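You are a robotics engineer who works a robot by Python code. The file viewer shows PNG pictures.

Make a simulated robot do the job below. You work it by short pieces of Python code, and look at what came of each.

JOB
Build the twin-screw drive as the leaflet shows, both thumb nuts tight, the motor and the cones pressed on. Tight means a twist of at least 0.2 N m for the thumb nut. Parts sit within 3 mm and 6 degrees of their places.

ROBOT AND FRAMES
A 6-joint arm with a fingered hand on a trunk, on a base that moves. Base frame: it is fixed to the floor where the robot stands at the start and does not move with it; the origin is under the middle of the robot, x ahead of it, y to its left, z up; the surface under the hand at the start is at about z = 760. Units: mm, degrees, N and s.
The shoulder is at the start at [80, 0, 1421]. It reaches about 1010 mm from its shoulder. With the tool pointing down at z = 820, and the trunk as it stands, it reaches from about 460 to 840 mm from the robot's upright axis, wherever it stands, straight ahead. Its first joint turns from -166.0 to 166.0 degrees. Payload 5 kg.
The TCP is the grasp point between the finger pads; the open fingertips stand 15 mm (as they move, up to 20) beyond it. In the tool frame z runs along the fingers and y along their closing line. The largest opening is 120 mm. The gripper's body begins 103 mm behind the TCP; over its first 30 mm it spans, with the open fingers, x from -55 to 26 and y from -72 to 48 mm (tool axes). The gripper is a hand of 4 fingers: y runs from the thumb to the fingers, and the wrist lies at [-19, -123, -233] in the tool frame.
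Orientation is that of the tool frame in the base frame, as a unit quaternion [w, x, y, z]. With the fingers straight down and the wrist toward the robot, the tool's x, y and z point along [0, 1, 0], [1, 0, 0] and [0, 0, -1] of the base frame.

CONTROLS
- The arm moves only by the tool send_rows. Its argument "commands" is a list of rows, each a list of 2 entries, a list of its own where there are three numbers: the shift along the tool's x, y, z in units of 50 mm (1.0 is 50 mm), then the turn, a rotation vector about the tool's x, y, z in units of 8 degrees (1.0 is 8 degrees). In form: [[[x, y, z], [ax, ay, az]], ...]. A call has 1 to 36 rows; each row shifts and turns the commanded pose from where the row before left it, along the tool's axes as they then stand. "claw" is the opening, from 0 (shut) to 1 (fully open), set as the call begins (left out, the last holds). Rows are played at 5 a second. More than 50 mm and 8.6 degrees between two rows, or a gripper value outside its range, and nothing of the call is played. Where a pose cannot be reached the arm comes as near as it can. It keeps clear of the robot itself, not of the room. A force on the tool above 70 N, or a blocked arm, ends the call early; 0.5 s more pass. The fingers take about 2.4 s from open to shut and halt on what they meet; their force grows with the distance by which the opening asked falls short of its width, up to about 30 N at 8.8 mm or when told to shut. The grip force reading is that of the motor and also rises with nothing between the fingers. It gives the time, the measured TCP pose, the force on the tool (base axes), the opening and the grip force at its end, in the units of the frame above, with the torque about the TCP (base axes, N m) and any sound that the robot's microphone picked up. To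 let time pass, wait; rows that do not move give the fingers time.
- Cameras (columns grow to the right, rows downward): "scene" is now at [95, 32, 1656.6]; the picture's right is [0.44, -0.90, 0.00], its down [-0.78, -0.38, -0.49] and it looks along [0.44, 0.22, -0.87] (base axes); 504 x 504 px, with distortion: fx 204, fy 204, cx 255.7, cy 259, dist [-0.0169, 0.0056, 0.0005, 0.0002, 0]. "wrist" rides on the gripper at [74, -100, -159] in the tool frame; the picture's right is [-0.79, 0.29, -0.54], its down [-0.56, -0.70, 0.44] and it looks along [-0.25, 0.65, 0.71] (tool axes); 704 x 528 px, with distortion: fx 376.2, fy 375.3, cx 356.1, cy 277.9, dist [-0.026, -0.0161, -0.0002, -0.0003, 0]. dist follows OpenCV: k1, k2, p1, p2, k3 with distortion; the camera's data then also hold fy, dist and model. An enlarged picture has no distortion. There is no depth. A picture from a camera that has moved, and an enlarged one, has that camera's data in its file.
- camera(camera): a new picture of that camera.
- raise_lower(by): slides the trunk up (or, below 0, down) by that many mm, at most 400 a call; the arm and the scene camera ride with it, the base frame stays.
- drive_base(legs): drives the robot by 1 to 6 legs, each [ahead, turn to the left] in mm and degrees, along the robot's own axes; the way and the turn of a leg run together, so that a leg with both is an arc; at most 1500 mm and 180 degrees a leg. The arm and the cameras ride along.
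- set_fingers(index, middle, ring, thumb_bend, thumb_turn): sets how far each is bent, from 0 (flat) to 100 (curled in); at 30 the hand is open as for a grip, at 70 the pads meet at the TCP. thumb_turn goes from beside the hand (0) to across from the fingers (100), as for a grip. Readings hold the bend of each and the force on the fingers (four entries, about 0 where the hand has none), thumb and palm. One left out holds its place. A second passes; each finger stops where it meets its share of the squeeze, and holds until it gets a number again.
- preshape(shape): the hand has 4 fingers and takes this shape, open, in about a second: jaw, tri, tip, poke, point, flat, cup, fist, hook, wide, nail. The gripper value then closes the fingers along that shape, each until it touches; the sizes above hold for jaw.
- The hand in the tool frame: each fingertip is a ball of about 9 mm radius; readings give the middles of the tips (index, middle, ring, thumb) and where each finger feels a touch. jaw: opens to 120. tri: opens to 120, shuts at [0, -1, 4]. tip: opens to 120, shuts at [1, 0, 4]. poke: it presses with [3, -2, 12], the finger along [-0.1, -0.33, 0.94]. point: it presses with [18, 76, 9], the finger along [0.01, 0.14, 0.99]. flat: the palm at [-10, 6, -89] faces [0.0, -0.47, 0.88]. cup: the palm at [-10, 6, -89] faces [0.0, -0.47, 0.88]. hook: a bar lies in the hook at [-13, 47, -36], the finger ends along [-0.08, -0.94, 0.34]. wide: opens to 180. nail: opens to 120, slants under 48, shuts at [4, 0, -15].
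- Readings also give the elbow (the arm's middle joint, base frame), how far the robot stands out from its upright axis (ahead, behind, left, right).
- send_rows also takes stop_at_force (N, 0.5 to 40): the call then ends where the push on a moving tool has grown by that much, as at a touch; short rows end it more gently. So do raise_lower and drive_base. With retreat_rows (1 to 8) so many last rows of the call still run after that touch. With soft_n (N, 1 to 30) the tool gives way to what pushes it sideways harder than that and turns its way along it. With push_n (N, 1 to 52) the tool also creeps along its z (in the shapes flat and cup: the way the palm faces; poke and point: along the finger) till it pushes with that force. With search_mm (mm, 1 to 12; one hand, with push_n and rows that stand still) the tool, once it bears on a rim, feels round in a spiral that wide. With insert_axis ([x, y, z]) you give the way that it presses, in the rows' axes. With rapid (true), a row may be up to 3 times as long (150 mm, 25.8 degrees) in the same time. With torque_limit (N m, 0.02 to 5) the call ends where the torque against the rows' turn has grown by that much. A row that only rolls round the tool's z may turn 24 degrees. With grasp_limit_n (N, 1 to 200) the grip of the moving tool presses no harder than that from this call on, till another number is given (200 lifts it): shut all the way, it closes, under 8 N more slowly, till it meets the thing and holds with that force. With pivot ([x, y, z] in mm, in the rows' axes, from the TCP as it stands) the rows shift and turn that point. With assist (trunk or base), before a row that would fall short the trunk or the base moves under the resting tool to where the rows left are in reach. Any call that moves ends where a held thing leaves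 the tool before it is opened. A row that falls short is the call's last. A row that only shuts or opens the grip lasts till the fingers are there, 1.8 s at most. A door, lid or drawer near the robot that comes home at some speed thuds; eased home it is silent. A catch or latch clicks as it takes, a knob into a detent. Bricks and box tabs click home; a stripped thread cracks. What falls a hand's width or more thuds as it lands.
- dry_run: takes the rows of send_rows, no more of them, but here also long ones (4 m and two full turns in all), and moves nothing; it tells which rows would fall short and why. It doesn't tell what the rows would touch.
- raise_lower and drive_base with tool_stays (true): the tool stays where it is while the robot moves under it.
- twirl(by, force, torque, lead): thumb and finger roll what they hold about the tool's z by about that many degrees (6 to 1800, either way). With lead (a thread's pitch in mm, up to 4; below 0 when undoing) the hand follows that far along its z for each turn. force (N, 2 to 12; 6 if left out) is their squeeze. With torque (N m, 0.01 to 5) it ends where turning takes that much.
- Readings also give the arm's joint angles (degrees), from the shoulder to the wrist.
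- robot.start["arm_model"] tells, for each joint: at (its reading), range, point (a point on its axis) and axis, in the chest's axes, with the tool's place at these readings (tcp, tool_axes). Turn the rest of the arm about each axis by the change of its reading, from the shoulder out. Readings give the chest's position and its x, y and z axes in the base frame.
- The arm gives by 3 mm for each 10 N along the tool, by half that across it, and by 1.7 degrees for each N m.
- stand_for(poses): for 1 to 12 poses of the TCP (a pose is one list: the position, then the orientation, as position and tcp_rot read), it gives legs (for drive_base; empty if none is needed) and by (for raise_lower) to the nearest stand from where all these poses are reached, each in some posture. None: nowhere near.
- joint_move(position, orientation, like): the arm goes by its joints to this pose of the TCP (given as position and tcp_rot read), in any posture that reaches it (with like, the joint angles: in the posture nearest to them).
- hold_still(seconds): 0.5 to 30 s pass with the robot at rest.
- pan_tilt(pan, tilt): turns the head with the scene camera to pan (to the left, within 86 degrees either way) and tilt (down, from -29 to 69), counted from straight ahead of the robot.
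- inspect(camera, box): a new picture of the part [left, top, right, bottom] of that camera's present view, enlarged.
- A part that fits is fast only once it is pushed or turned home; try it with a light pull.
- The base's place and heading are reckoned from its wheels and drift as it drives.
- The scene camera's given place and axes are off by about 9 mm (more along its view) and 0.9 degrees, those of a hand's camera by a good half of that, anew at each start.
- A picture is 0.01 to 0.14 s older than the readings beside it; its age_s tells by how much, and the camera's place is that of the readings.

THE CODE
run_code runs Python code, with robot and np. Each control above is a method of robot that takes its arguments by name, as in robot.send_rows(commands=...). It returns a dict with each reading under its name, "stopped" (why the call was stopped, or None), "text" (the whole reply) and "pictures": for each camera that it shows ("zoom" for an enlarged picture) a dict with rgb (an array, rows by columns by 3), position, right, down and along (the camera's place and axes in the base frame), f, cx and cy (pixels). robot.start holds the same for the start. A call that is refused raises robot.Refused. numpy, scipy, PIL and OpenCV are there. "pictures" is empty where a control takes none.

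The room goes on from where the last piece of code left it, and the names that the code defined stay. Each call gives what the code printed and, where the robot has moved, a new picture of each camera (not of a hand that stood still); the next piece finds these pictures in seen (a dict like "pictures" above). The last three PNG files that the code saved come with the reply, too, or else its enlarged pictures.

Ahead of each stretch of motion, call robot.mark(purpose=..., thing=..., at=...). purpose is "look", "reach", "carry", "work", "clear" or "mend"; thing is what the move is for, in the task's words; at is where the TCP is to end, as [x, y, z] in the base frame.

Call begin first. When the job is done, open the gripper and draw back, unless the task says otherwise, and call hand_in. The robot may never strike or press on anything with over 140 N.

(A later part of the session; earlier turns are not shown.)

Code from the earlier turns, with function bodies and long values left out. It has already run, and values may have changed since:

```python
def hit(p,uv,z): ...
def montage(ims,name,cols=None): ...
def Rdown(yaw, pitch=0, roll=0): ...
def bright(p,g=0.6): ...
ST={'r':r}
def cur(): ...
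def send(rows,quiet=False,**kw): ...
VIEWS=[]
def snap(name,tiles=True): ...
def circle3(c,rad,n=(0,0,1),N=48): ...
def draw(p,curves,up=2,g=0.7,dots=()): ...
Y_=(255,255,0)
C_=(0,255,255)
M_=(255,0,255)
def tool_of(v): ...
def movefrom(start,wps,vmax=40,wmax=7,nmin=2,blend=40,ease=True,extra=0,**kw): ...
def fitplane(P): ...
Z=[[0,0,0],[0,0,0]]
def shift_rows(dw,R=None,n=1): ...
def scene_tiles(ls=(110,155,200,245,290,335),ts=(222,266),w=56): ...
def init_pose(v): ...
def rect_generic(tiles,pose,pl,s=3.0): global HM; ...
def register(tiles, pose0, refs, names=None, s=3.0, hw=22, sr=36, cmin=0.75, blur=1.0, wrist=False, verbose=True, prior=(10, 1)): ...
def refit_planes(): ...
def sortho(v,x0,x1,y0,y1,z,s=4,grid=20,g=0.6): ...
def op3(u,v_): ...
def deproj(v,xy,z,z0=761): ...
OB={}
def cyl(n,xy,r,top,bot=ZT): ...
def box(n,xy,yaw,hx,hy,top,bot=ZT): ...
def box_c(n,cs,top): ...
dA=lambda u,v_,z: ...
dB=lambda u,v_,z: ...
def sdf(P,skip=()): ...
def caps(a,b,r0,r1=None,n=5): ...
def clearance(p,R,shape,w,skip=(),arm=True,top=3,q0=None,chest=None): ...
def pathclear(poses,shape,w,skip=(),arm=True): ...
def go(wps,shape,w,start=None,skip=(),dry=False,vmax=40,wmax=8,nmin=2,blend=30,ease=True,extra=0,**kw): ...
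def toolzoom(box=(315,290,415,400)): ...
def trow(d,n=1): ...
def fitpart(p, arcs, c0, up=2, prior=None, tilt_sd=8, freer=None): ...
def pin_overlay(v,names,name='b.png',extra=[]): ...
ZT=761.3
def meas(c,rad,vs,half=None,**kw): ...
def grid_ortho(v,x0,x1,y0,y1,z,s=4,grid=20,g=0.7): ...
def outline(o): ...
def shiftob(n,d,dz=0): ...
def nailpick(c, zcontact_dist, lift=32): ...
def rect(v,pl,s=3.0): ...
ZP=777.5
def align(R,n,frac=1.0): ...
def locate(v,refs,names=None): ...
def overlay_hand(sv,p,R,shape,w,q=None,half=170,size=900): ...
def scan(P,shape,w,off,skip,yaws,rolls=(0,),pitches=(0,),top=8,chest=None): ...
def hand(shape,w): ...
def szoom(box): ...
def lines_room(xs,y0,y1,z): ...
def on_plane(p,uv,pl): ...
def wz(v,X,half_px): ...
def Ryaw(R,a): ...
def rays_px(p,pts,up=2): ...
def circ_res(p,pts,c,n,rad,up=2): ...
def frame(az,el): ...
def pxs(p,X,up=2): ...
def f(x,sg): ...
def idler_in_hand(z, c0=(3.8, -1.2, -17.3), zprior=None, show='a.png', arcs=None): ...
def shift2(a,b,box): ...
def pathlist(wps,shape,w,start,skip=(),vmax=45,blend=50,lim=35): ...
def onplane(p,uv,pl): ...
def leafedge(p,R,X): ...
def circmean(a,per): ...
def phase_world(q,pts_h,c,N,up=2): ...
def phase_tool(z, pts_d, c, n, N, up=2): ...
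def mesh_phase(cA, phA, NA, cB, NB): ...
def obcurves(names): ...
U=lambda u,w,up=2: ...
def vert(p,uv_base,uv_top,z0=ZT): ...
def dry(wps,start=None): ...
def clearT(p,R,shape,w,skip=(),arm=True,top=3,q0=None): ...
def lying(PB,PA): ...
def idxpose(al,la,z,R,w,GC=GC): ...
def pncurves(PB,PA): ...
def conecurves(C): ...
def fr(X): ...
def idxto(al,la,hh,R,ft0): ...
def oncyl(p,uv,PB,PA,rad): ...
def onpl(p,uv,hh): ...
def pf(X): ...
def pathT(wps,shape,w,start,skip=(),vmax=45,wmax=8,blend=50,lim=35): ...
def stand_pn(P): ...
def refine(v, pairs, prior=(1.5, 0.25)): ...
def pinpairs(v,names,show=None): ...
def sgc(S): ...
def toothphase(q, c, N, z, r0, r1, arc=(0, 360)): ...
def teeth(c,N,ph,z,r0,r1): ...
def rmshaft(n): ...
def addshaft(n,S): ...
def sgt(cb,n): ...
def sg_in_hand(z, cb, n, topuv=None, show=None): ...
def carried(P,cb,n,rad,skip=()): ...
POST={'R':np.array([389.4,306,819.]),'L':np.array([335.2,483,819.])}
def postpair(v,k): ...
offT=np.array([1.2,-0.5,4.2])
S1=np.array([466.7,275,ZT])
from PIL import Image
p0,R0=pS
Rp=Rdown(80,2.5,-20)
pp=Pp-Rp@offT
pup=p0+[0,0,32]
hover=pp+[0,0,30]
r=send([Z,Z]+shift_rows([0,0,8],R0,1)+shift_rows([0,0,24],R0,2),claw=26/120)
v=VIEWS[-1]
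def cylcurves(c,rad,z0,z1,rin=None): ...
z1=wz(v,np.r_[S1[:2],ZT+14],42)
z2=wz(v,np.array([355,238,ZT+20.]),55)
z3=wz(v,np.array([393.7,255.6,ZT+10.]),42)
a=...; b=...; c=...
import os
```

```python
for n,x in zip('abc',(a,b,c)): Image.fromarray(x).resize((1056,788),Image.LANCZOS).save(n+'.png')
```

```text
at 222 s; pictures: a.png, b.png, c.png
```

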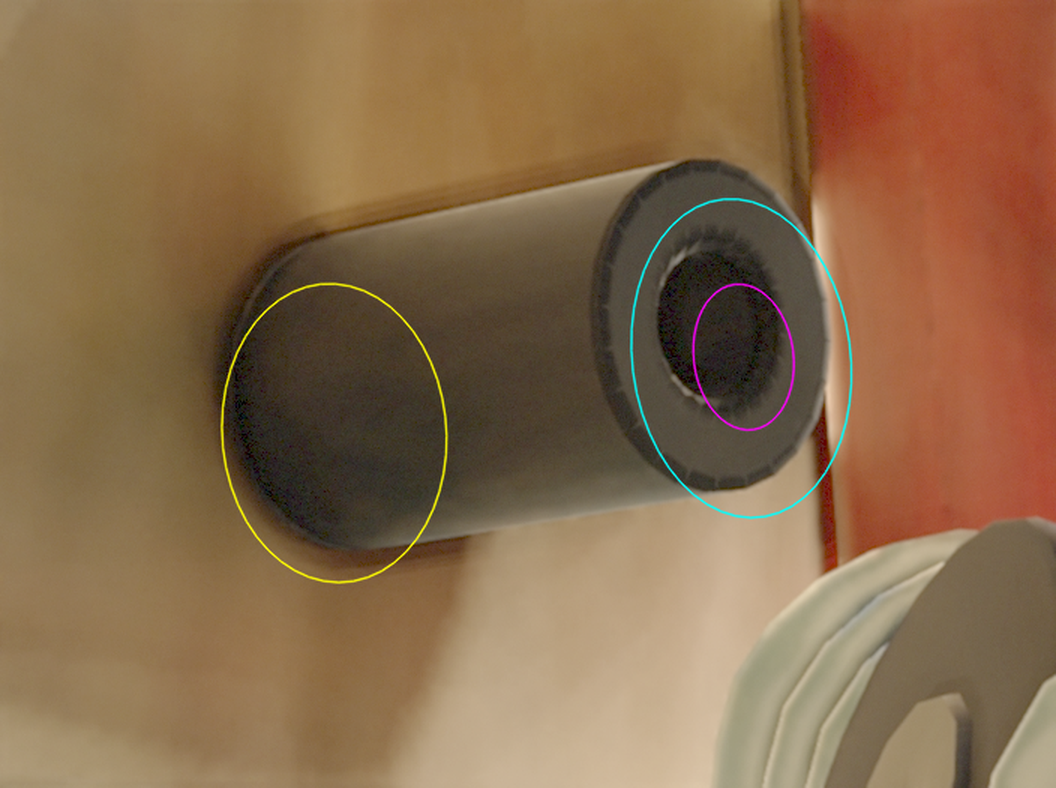

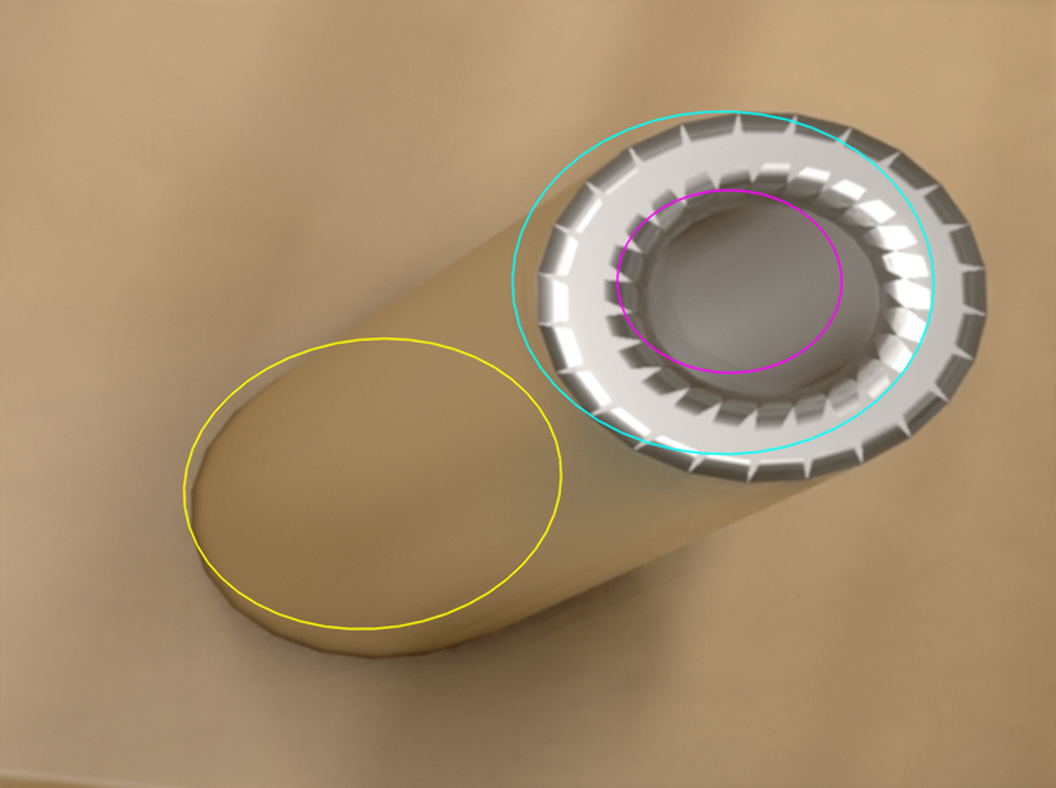

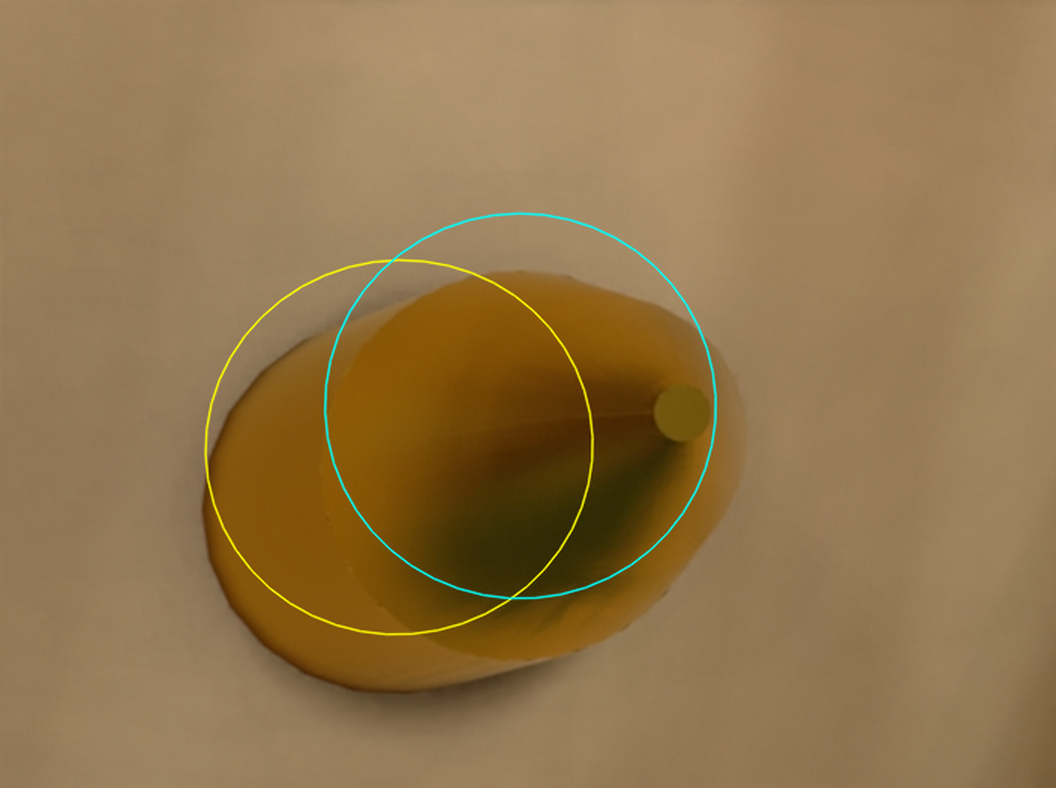

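```python
from scipy.optimize import least_squares
def fitup(z,base,top,z0,c0,r0,h0,s=1.5,fixr=False,inner=None):
    B=[((u+0.5)/s-0.5,(w+0.5)/s-0.5) for u,w in base]; T=[((u+0.5)/s-0.5,(w+0.5)/s-0.5) for u,w in top]
    def fun(x):
        rr=r0 if fixr else x[2]
        res=[np.linalg.norm(hit(z,q,z0)[:2]-x[:2])-rr for q in B]+[np.linalg.norm(hit(z,q,z0+x[3])[:2]-x[:2])-rr for q in T]
        return res+[1e-3*(x[2]-r0)]
    o=least_squares(fun,[c0[0],c0[1],r0,h0])
    print('centre',o.x[:2].round(2),'r',round(o.x[2],2),'h',round(o.x[3],2),'rms',np.sqrt(np.mean(o.fun**2)).round(3))
    if inner:
        print(' inner r',[round(np.linalg.norm(hit(z,((u+0.5)/s-0.5,(w+0.5)/s-0.5),z0+o.x[3])[:2]-o.x[:2]),2) for u,w in inner])
    return o.x
x1=fitup(z1,[(300,243),(255,290),(232,360),(232,430),(260,500),(300,535),(345,549)],[(690,159),(640,185),(603,250),(593,320),(605,390),(640,445),(680,482),(720,491),(770,475),(812,420),(828,350),(820,275),(785,205),(740,168)],ZT+0.3,S1,7,26,inner=[(658,320),(700,250),(720,402),(780,330),(715,228),(735,418)])
x2=fitup(z2,[(238,410),(205,460),(193,520),(215,580),(270,632),(330,653),(390,657),(450,648)],[(539,290),(553,225),(630,152),(737,115),(850,130),(935,185),(986,290),(972,358),(908,432),(810,475),(700,470),(595,415),(552,355)],ZT+0.3,(355,238),6,40,inner=[(640,290),(885,295),(760,192),(760,398),(605,295),(933,297)])
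x3=fitup(z3,[(275,362),(228,415),(203,510),(215,580),(260,645),(320,682),(390,692),(450,685)],[(510,271),(440,285),(385,315),(345,365),(322,460),(330,530),(380,606),(440,645),(510,660)],ZT+0.3,(393.7,255.6),7,9)
```

```text
centre [466.58 276.91] r 7.46 h 24.34 rms 0.085
 inner r [np.float64(3.53), np.float64(3.31), np.float64(3.51), np.float64(4.29), np.float64(4.29), np.float64(4.33)]
centre [355.94 237.5 ] r 6.34 h 41.65 rms 0.048
 inner r [np.float64(3.67), np.float64(3.3), np.float64(3.59), np.float64(3.58), np.float64(4.61), np.float64(4.76)]
centre [394.54 253.61] r 6.93 h 8.83 rms 0.062
at 222 s; pictures: none, as the robot has not moved
```

```python
S1=np.array([466.58,276.91,ZT]); SV1=np.array([355.94,237.5,ZT]); C1=np.array([394.54,253.61,ZT])
cyl('spacer1',S1[:2],7.4,ZT+25.3) if False else None
OB['spacer1']=('c',S1[:2].copy(),7.4,ZT+25.3,760.7)
OB['sleeve1']=('c',SV1[:2].copy(),6.3,ZT+42.5,760.7)
OB['cone1']=('c',C1[:2].copy(),7,781.5,760.7)
pt,Rt=tool_of(v)
Pp=S1+[0,0,17.5]
pp=Pp-Rt@offT
print(pp-pt, clearT(pp,Rt,'tip',26,skip=('spacer1',)))
d=pp-pt
r=send(shift_rows(d*[1,1,0.6],Rt,1)+shift_rows(d*[0,0,0.28],Rt,1)+shift_rows(d*[0,0,0.12],Rt,1))
if r['stopped'] is None:
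    r=send([Z]*6,claw=0,grasp_limit_n=6)
    print(r.get('touch'))
    v=snap('s1_grip'); locate(v,[6,7,9,13,20,24,27,58]); print(tool_of(v)[0],pp)
    z=toolzoom((290,280,420,410))
    Image.fromarray(bright(z['rgb'],0.45)).resize((1056,788),Image.LANCZOS).save('a.png')
```

```text
[ -0.32   2.16 -31.07] ([('table', 7.7, 15), ('tray', 8.5, 0), ('bplate', 9.4, 16)], 'q=[-41. -19. 132.  12. -72. -45.] err=0')
stopped: None | time=222.6 position=[466.0, 279.4, 796.6] ft_force=[-0.6, 0.2, 0.0] moment=[0.0, 0.02, -0.01] grip_width=26.5 finger_force=0.0 finger forces=[0.0, 0.0, 0.1, 0.0, 0.0, 0.0] fingertips=[[0.8, 22.2, 5.0], [-10.7, -4.7, -55.9], [-33.5, -8.5, -66.5], [0.0, -23.2, 4.0]] joint angles=[-41.6, -17.8, 0.0, 133.9, 11.2, -74.0, -44.3] robot x, y, heading=[132.3, 2.3, -0.0] stands out=[380.0, 296.0, 338.0, 338.0]
stopped: None | time=225.1 position=[465.6, 278.5, 796.9] ft_force=[0.2, 0.7, 2.8] moment=[0.04, 0.0, 0.0] grip_width=0.3 finger_force=6.1 finger forces=[0.0, 0.0, 0.0, 0.0, 0.0, 0.1] fingertips=[[3.3, 5.2, 4.0], [-10.8, -2.7, -69.1], [-32.7, -4.7, -77.0], [-0.6, -8.6, 3.5]] joint angles=[-41.6, -17.8, 0.0, 134.1, 11.3, -74.1, -44.3] robot x, y, heading=[132.3, 2.3, -0.0] stands out=[377.0, 296.0, 338.0, 338.0]
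None
reg n 270 inl 265 med 0.02 [ 1.08 -1.32  0.84  0.08 -0.03  0.03]
[465.34 277.73 797.78] [466.34 277.26 783.18]
Traceback (most recent call last):
  File "code194", line 18, in <module>
    Image.fromarray(bright(z['rgb'],0.45)).resize((1056,788),Image.LANCZOS).save('a.png')
                    ~~~~~~^^^^^^^^^^^^^^^
  File "code7", line 2, in bright
    def bright(p,g=0.6): return (255*(p['rgb']/255.)**g).astype(np.uint8)
                                      ~^^^^^^^
IndexError: only integers, slices (`:`), ellipsis (`...`), numpy.newaxis (`None`) and integer or boolean arrays are valid indices
at 225 s; pictures: scene, wrist, 1274_zoom.png, 1275_zoom.png, 1276_zoom.png
```

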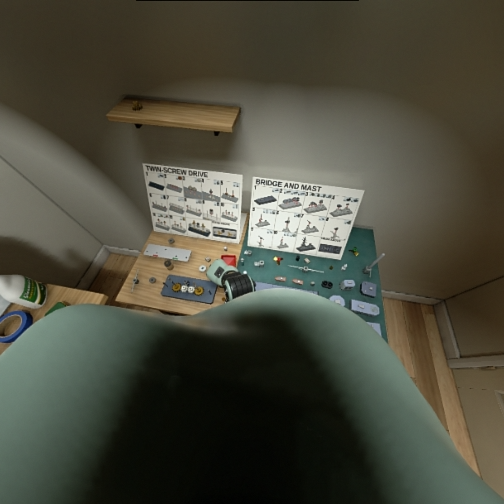

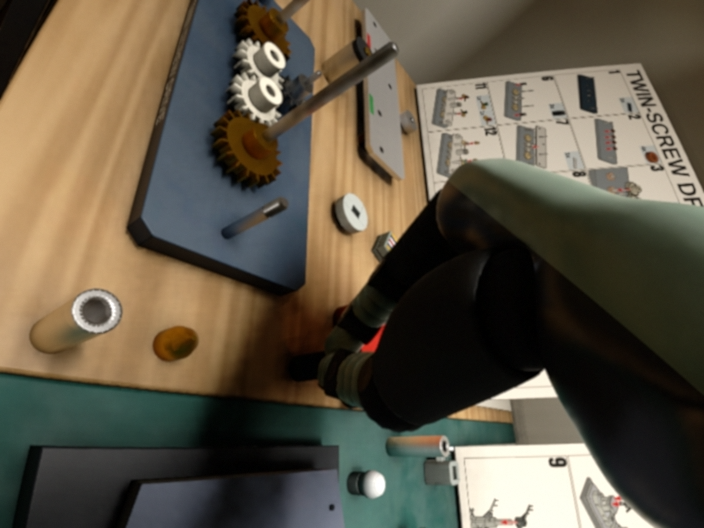

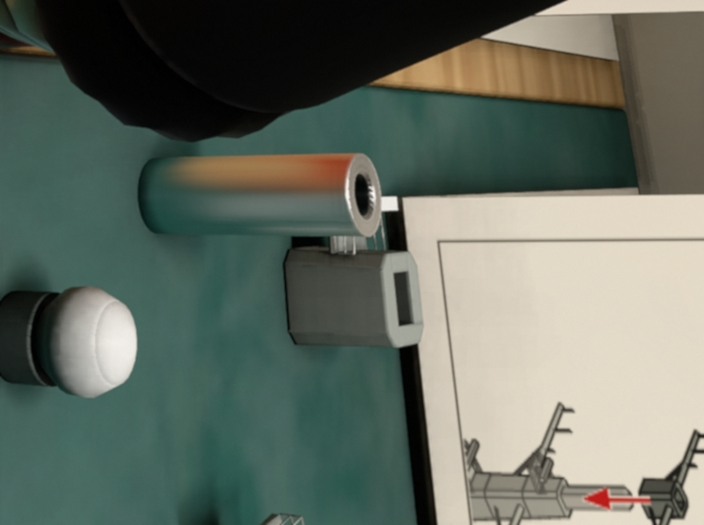

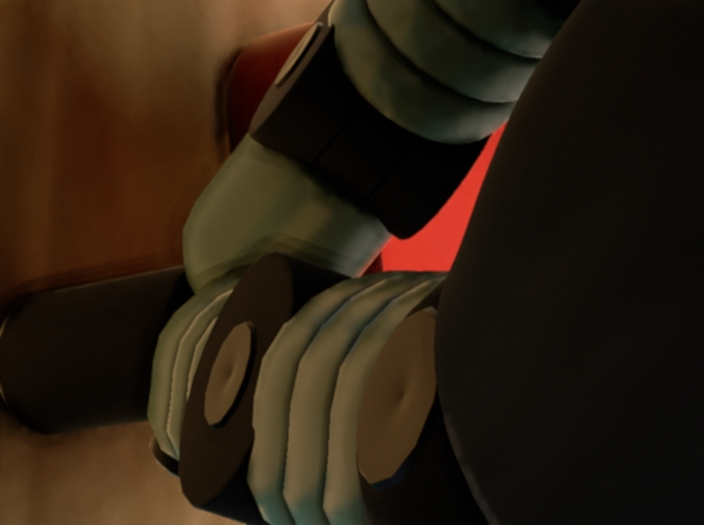

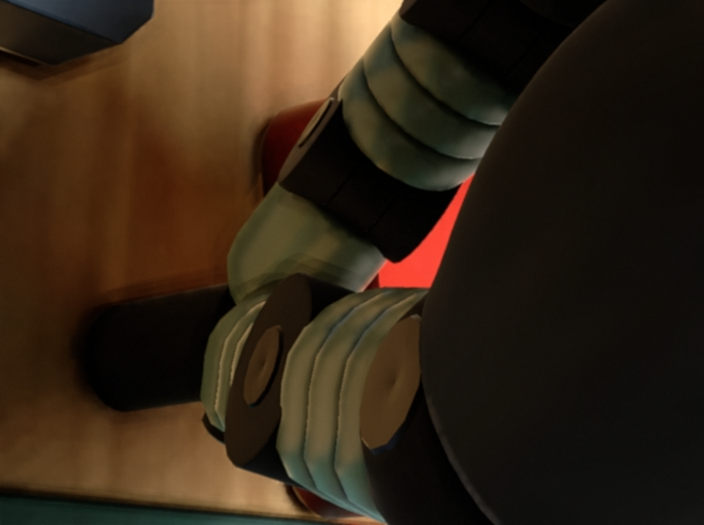

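```python
print(d, pp-pt)
print(shift_rows(d*[1,1,0.6],Rt,1)+shift_rows(d*[0,0,0.28],Rt,1)+shift_rows(d*[0,0,0.12],Rt,1))
print(ST['r']['text'][:1500])
print(ST.keys())
import dis
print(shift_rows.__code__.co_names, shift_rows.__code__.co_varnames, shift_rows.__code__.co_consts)
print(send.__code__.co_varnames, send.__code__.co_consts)
```

```text
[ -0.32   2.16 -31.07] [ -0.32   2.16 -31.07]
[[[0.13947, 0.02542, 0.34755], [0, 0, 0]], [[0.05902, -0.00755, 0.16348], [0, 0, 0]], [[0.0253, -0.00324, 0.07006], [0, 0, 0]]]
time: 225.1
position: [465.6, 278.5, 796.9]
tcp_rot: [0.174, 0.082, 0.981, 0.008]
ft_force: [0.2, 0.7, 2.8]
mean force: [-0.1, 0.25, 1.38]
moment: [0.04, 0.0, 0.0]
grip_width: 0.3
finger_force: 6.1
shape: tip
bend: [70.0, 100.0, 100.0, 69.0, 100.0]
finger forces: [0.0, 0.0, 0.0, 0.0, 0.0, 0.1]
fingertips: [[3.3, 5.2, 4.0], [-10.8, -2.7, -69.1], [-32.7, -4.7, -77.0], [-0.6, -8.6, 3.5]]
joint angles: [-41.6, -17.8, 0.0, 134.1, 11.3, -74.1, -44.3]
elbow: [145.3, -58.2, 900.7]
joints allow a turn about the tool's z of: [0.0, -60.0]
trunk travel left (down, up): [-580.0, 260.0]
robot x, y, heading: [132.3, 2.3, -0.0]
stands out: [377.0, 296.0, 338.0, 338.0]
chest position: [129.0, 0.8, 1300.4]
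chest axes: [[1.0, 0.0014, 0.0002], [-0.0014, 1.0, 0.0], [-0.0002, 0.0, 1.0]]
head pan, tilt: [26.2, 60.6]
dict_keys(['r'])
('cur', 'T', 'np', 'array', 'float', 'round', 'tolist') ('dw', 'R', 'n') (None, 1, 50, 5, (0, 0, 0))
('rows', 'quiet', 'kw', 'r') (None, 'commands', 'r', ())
at 225 s; pictures: none, as the robot has not moved
```

```python
pt,Rt=tool_of(VIEWS[-1])
d=pp-pt
rr=robot.dry_run(commands=shift_rows(d,Rt,4)); print(rr['text'])
v=VIEWS[-1]
z=wz(v,S1+[0,0,14],45)
a=draw(z,cylcurves(S1,7.4,ZT,ZT+25.3),up=1,g=0.4); Image.fromarray(a).resize((1056,788),Image.LANCZOS).save('a.png')
```

```text
would fall short: row 2, 3, 4 (row 2: the arm would meet the robot's body; short by 4.0 mm and 0.0 degrees; the last pose is in reach with the trunk moved by -50.0 mm; with assist the robot looks for a place from which the rows are in reach)
fingertips at the last pose, as now bent (base frame): [[466.0, 283.0, 777.0], [453.0, 274.0, 850.0], [470.0, 269.0, 865.0], [466.0, 268.0, 778.0]]
at 225 s; pictures: scene, wrist, a.png
```

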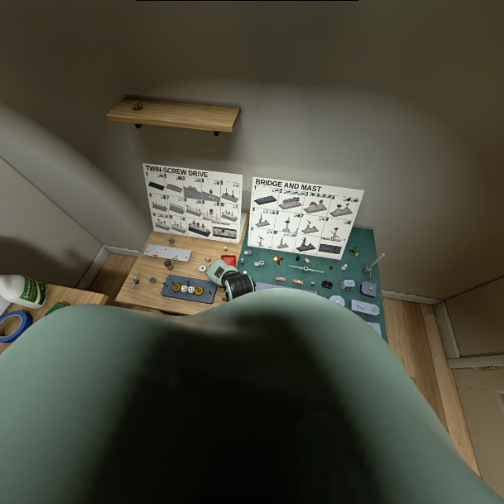

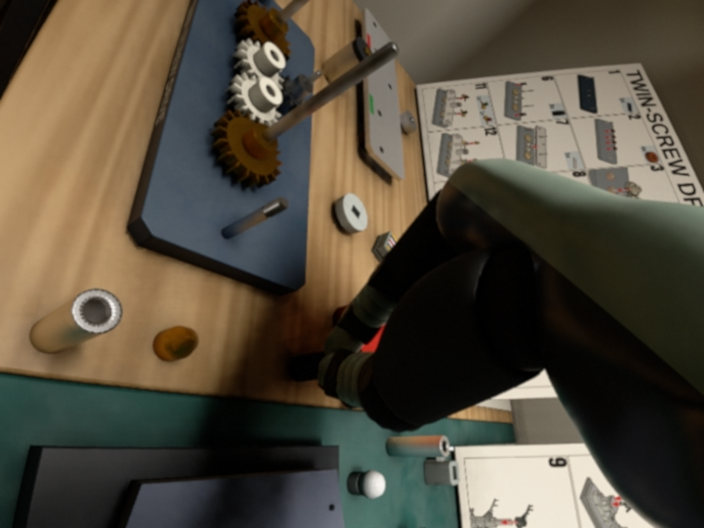

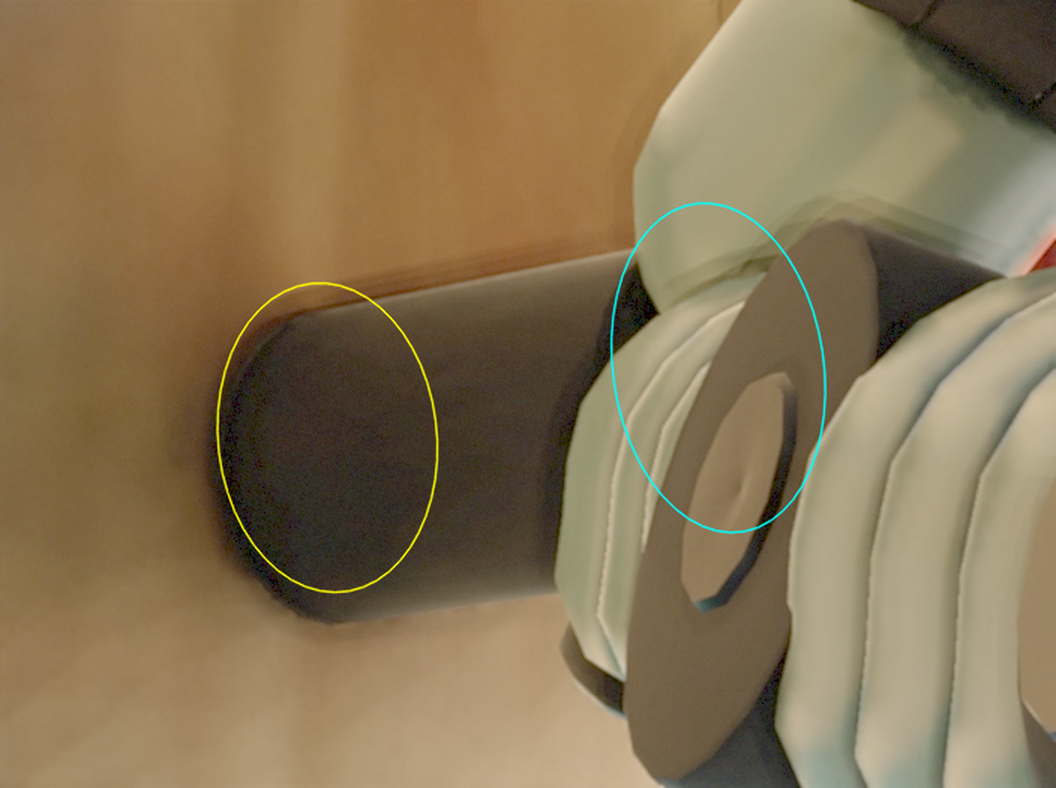

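```python
_send0=send if '_send0' not in globals() else _send0
def send(rows,quiet=False,check=True,**kw):
    if check:
        dk={k:kw[k] for k in ('pivot',) if k in kw}
        t=robot.dry_run(commands=rows,**dk)['text']
        if 'fall short' in t.split('\n')[0] and 'would fall short' in t:
            raise RuntimeError('DRY: '+t)
    r=_send0(rows,quiet=quiet,**kw)
    ex=[l for l in r['text'].split('\n') if any(k in l.lower() for k in ('short','sound','heard','thud','click','crack','left the','stop'))]
    if ex: print('NOTE',ex)
    return r
def reach(p,R,start=None):
    """dry-run straight from the present pose"""
    from scipy.spatial.transform import Rotation as Ro
    p0,R0=start if start is not None else cur()
    row=[list(map(float,R0.T@(p-p0)/50)),list(map(float,np.degrees(Ro.from_matrix(R0.T@R).as_rotvec())/8))]
    return robot.dry_run(commands=[row])['text'].split('\n')[0]
for yaw in (75,80,85):
  for roll in (-16,-14,-12,-10):
    R=Rdown(yaw,2.5,roll); p=S1+[0,-1.3,17.5]-R@offT
    print(yaw,roll,clearT(p,R,'tip',26,skip=('spacer1',)),reach(p-[0,0,3],R)[:70])
for yaw in (30,35,40):
  for roll in (-16,-14,-12):
    R=Rdown(yaw,2.5,roll); p=np.r_[POST['L'][:2],ZP+17.5]-R@offT
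    print(yaw,roll,clearT(p,R,'tip',24,skip=('postL',)),reach(p,R)[:70])
```

```text
75 -16 ([('tray', 7.5, 1), ('table', 7.6, 15), ('bplate', 9.2, 16)], 'q=[-41. -18. 132.  11. -74. -39.] err=0') every row is in reach
75 -14 ([('tray', 7.3, 1), ('table', 7.6, 15), ('bplate', 9.1, 16)], 'q=[-40. -17. 132.  13. -75. -39.] err=0') every row is in reach
75 -12 ([('tray', 7.2, 1), ('table', 7.6, 15), ('bplate', 9.0, 16)], 'q=[-38. -16. 131.  15. -77. -39.] err=0') every row is in reach
75 -10 ([('tray', 7.1, 1), ('table', 7.5, 15), ('bplate', 8.9, 16)], 'q=[-37. -15. 131.  17. -79. -40.] err=0') every row is in reach
80 -16 ([('table', 7.6, 15), ('bplate', 8.2, 16), ('bdeck', 8.6, 19)], 'q=[-39. -17. 132.  16. -75. -46.] err=0') every row is in reach
80 -14 ([('table', 7.6, 15), ('bplate', 8.1, 16), ('bdeck', 8.3, 19)], 'q=[-37. -16. 131.  18. -77. -46.] err=0') every row is in reach
80 -12 ([('table', 7.6, 15), ('bplate', 8.0, 16), ('bdeck', 8.1, 19)], 'q=[-36. -15. 131.  20. -79. -46.] err=0') every row is in reach
80 -10 ([('table', 7.5, 15), ('bdeck', 7.8, 19), ('bplate', 7.9, 16)], 'q=[-35. -14. 130.  21. -81. -46.] err=0') every row is in reach
85 -16 ([('bdeck', 7.0, 19), ('bplate', 7.3, 16), ('table', 7.6, 15)], 'q=[-36. -16. 131.  20. -78. -52.] err=0') every row is in reach
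85 -14 ([('bdeck', 6.8, 19), ('bplate', 7.2, 16), ('table', 7.6, 15)], 'q=[-35. -15. 130.  22. -80. -52.] err=0') every row is in reach
85 -12 ([('bdeck', 6.6, 19), ('bplate', 7.2, 16), ('table', 7.6, 15)], 'q=[-34. -14. 130.  24. -82. -52.] err=0') every row is in reach
85 -10 ([('bdeck', 6.4, 19), ('bplate', 7.1, 16), ('table', 7.5, 15)], 'q=[-33. -13. 129.  25. -84. -51.] err=0') every row is in reach
30 -16 ([('base', 7.6, 15), ('shL', 13.2, 49), ('shLg', 15.0, 15)], 'q=[ -91.   13.  102.  -42. -102.   41.] err=0') every row is in reach
30 -14 ([('base', 7.5, 15), ('shL', 11.3, 49), ('shLg', 15.0, 15)], 'q=[ -91.   12.  104.  -41. -101.   42.] err=0') every row is in reach
30 -12 ([('base', 7.5, 15), ('shL', 9.5, 49), ('shLg', 15.0, 15)], 'q=[ -90.   11.  105.  -40. -100.   43.] err=0') every row is in reach
35 -16 ([('base', 7.6, 15), ('shLg', 13.2, 15), ('shL', 13.9, 49)], 'q=[-91.  12. 104. -41. -99.  37.] err=0') every row is in reach
35 -14 ([('base', 7.5, 15), ('shL', 12.1, 49), ('shLg', 13.2, 15)], 'q=[-91.  11. 106. -40. -99.  38.] err=0') every row is in reach
35 -12 ([('base', 7.5, 15), ('shL', 10.3, 48), ('shLg', 13.1, 15)], 'q=[-90.  10. 107. -38. -98.  39.] err=0') every row is in reach
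40 -16 ([('base', 7.6, 15), ('shLg', 11.4, 15), ('shL', 14.7, 48)], 'q=[-91.  10. 106. -39. -97.  33.] err=0') every row is in reach
40 -14 ([('base', 7.5, 15), ('shLg', 11.3, 15), ('shL', 12.9, 47)], 'q=[-90.   9. 108. -38. -96.  34.] err=0') every row is in reach
40 -12 ([('base', 7.5, 15), ('shL', 10.9, 47), ('shLg', 11.3, 15)], 'q=[-89.   8. 109. -36. -95.  34.] err=0') every row is in reach
at 225 s; pictures: scene, wrist
```

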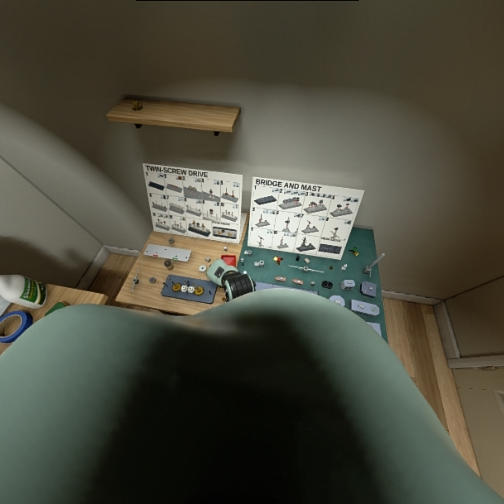

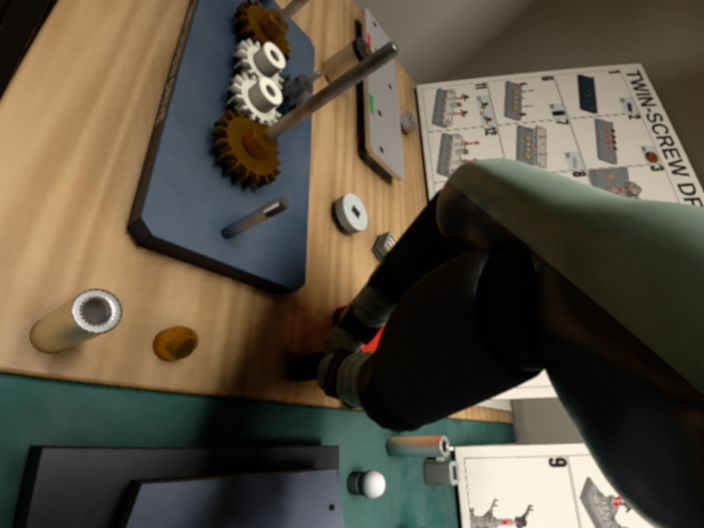

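```python
pt,Rt=tool_of(VIEWS[-1])
Rp=Rdown(79,2.5,-14)
pp=S1+[0,-1.0,17.5]-Rp@offT
robot.mark(purpose='mend',thing='spacer',at=[float(x) for x in pp])
h2=np.r_[pp[:2],pt[2]+7]
r=send(shift_rows([0,0,5],Rt,1))
r=movefrom((pt+[0,0,5],Rt),[(h2,Rp)],nmin=3,extra=2,claw=26/120)
v=snap('s1_hover2'); locate(v,[6,7,9,13,20,24,27,58]); print(tool_of(v)[0],h2)
z=wz(v,S1+[0,0,14],45)
a=draw(z,cylcurves(S1,7.4,ZT,ZT+25.0),up=1,g=0.4); Image.fromarray(a).resize((1056,788),Image.LANCZOS).save('a.png')
```

```text
stopped: stopped in row 1: the held thing left the tool; the commanded pose is now the measured one | time=226.1 position=[466.2, 276.7, 799.5] ft_force=[0.0, 0.3, -0.1] moment=[0.01, -0.02, -0.01] grip_width=0.0 finger_force=6.2 finger forces=[0.0, 0.1, 0.0, 0.0, 0.1, 0.1] fingertips=[[2.4, 5.1, 4.8], [-10.8, -2.7, -69.1], [-32.7, -4.7, -77.0], [-0.6, -8.6, 3.5]] joint angles=[-41.5, -17.6, 0.0, 134.6, 11.4, -74.8, -44.3] robot x, y, heading=[132.3, 2.3, -0.0] stands out=[378.0, 296.0, 338.0, 338.0]
NOTE ['stopped in row 1: the held thing left the tool; the commanded pose is now the measured one']
stopped: None | time=227.4 position=[469.0, 276.8, 803.3] ft_force=[0.7, 1.1, 0.2] moment=[0.03, 0.0, 0.03] grip_width=26.2 finger_force=0.1 finger forces=[0.0, 0.1, 0.0, 0.1, 0.0, 0.0] fingertips=[[0.4, 21.9, 5.1], [-11.9, -3.6, -56.0], [-32.4, -7.8, -66.8], [-0.4, -23.1, 3.6]] joint angles=[-37.8, -15.0, 0.0, 134.0, 16.0, -80.6, -43.1] robot x, y, heading=[132.3, 2.3, -0.0] stands out=[387.0, 296.0, 338.0, 338.0]
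reg n 281 inl 276 med 0.02 [-0.24 -2.01  0.03 -0.    0.05 -0.03]
[466.82 275.6  803.5 ] [466.78 276.19 804.78]
at 227 s; pictures: scene, wrist, a.png
```

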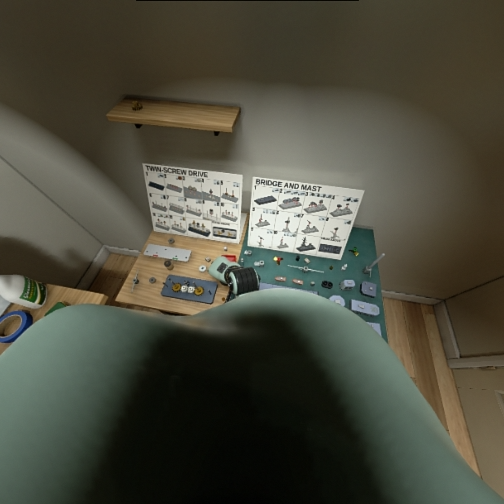

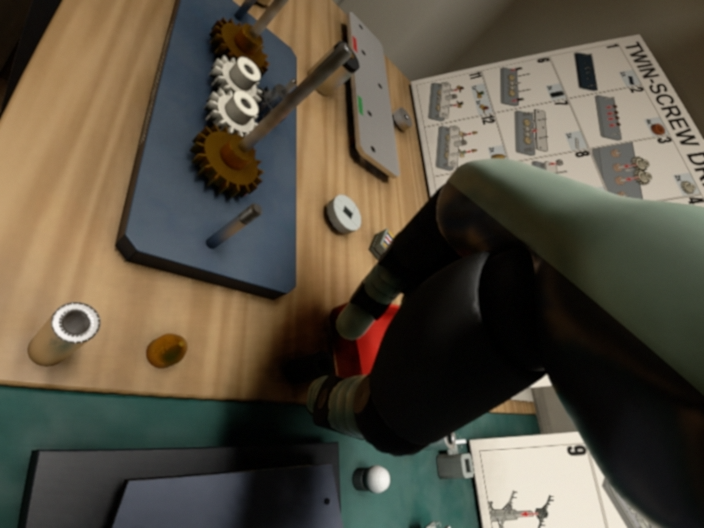

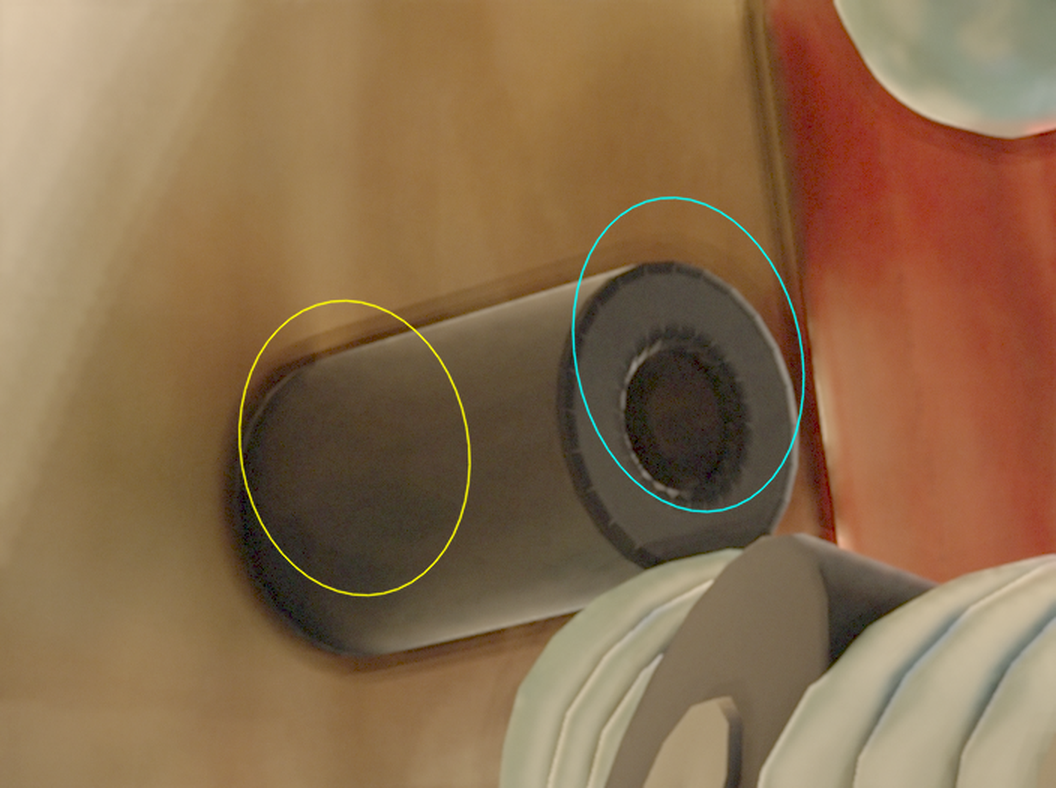

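```python
x1=fitup(z,[(300,368),(262,405),(242,460),(243,530),(268,590),(315,640),(360,654)],[(670,261),(612,277),(572,330),(559,390),(566,460),(600,530),(640,565),(785,515),(798,450),(787,375),(755,312),(712,273)],ZT+0.3,S1,7.4,24.4)
S1=np.r_[x1[:2],ZT]; OB['spacer1']=('c',S1[:2].copy(),7.4,ZT+25.3,760.7)
pt,Rt=tool_of(v)
pp=S1+[0,0,17.5]-Rt@offT
d=pp-pt
print(d, clearT(pp,Rt,'tip',26,skip=('spacer1',)))
robot.mark(purpose='reach',thing='spacer',at=[float(x) for x in pp])
r=send(shift_rows(d*[1,1,0.3],Rt,1)+shift_rows(d*[0,0,0.5],Rt,1)+shift_rows(d*[0,0,0.2],Rt,1))
if r['stopped'] is None and abs(r['position'][2]-pp[2])<3:
    r=send([Z]*5,claw=0,grasp_limit_n=6)
    print(r.get('touch'))
    v=snap('s1_grip2'); locate(v,[6,7,9,13,20,24,27,58]); print(tool_of(v)[0],pp)
    z=wz(v,S1+[0,0,14],45)
    a=draw(z,cylcurves(S1,7.4,ZT,ZT+25.0),up=1,g=0.4); Image.fromarray(a).resize((1056,788),Image.LANCZOS).save('a.png')
```

```text
centre [467.53 274.11] r 7.59 h 23.79 rms 0.08
[  0.9   -1.2  -20.32] ([('bplate', 6.8, 16), ('bdeck', 7.3, 19), ('table', 7.6, 15)], 'q=[-38. -16. 131.  16. -77. -45.] err=0')
stopped: None | time=228.3 position=[468.1, 274.0, 781.9] ft_force=[0.6, -0.1, -0.2] moment=[-0.01, 0.03, -0.02] grip_width=26.6 finger_force=0.1 finger forces=[0.1, 0.0, 0.1, 0.0, 0.1, 0.0] fingertips=[[0.4, 21.9, 5.1], [-10.9, -3.4, -55.5], [-32.4, -7.8, -66.8], [-0.4, -23.1, 3.6]] joint angles=[-37.4, -16.1, 0.0, 131.2, 16.4, -76.9, -44.6] robot x, y, heading=[132.3, 2.3, -0.0] stands out=[388.0, 296.0, 338.0, 338.0]
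stopped: None | time=230.3 position=[467.9, 273.9, 782.0] ft_force=[0.0, 0.5, 0.8] moment=[0.02, -0.02, 0.03] grip_width=12.0 finger_force=5.9 finger forces=[5.4, 0.0, 0.0, 0.0, 5.3, 0.0] fingertips=[[1.3, 15.2, 5.6], [-11.1, -3.5, -67.7], [-32.6, -7.1, -75.9], [-0.2, -13.4, 3.0]] joint angles=[-37.4, -16.2, 0.0, 131.3, 16.4, -76.9, -44.6] robot x, y, heading=[132.3, 2.3, -0.0] stands out=[384.0, 296.0, 338.0, 338.0]
[[1.9, 8.5, 4.0], None, None, [1.0, -7.2, 4.3]]
reg n 250 inl 247 med 0.02 [ 0.11 -0.72  0.08  0.03  0.04 -0.04]
[467.79 274.25 783.26] [467.72 274.4  783.18]
at 230 s; pictures: scene, wrist, a.png
```

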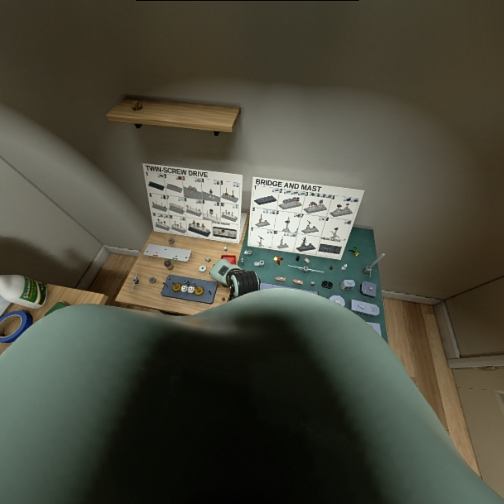

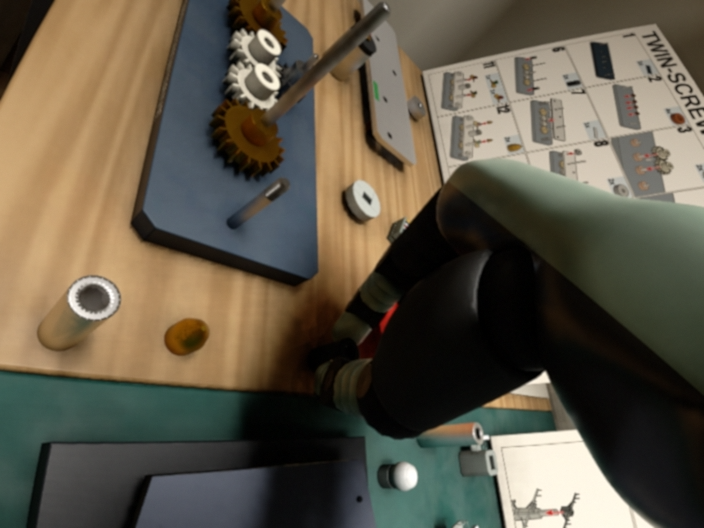

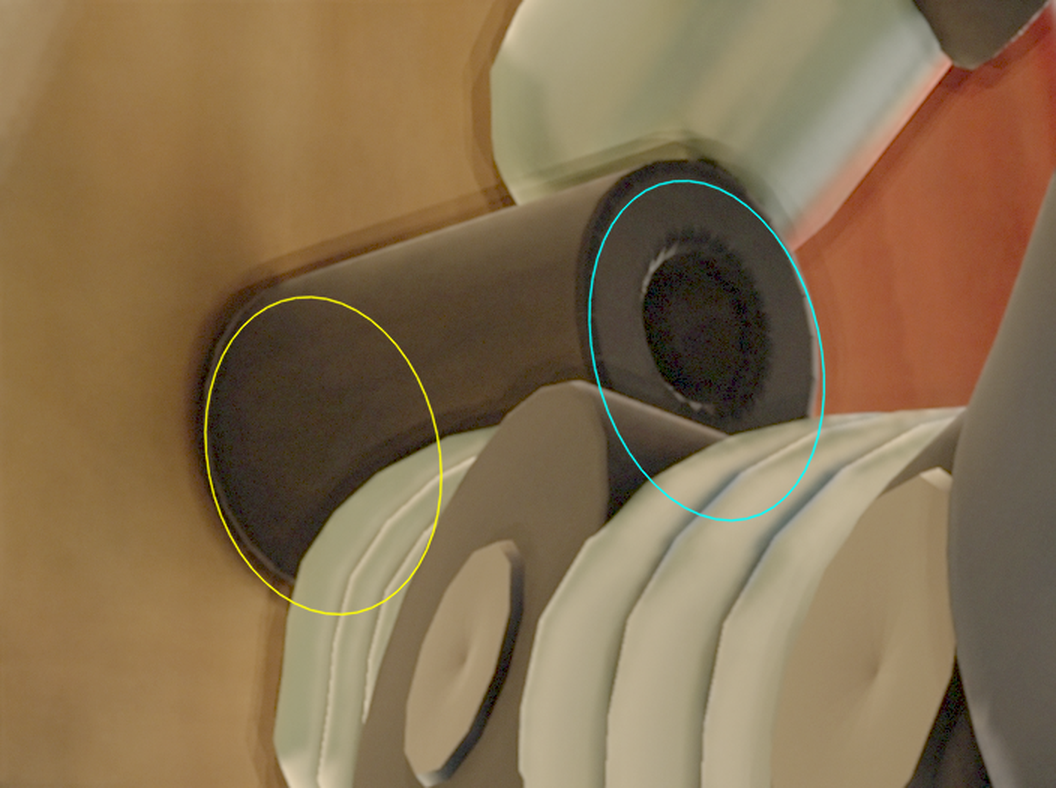

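```python
pt,Rt=tool_of(v)
robot.mark(purpose='carry',thing='spacer',at=[float(POST['L'][0]),float(POST['L'][1]),ZP+22])
r=send(shift_rows([0,0,6],Rt,1)+shift_rows([0,0,24],Rt,2))
print(r.get('touch'))
zt=toolzoom((290,310,400,400))
c_top=Rt.T@(S1+[0,0.9,25]-pt); ax0=Rt.T@np.array([0,0,1.])
print(c_top,ax0)
a=draw(zt,[(circle3(c_top,7.4,ax0),C_),(circle3(c_top-25*ax0,7.4,ax0),Y_)],up=2,g=0.4); Image.fromarray(a).save('a.png'); print(a.shape)
```

```text
stopped: None | time=231.4 position=[468.8, 275.8, 812.1] ft_force=[0.3, -0.3, 0.8] moment=[-0.01, -0.03, -0.01] grip_width=12.0 finger_force=6.3 finger forces=[5.3, 0.0, 0.0, 0.0, 5.4, 0.0] fingertips=[[1.3, 15.2, 5.6], [-10.8, -3.7, -69.1], [-32.6, -5.5, -78.1], [-0.2, -13.4, 3.0]] joint angles=[-37.4, -14.4, 0.0, 135.1, 16.2, -82.3, -43.0] robot x, y, heading=[132.3, 2.3, -0.0] stands out=[384.0, 296.0, 338.0, 338.0]
[[2.2, 8.7, 3.3], None, None, [-0.1, -7.1, 3.9]]
[-0.36  0.82 -3.01] [-0.25  0.04 -0.97]
(1050, 1408, 3)
at 231 s; pictures: scene, wrist, a.png
```

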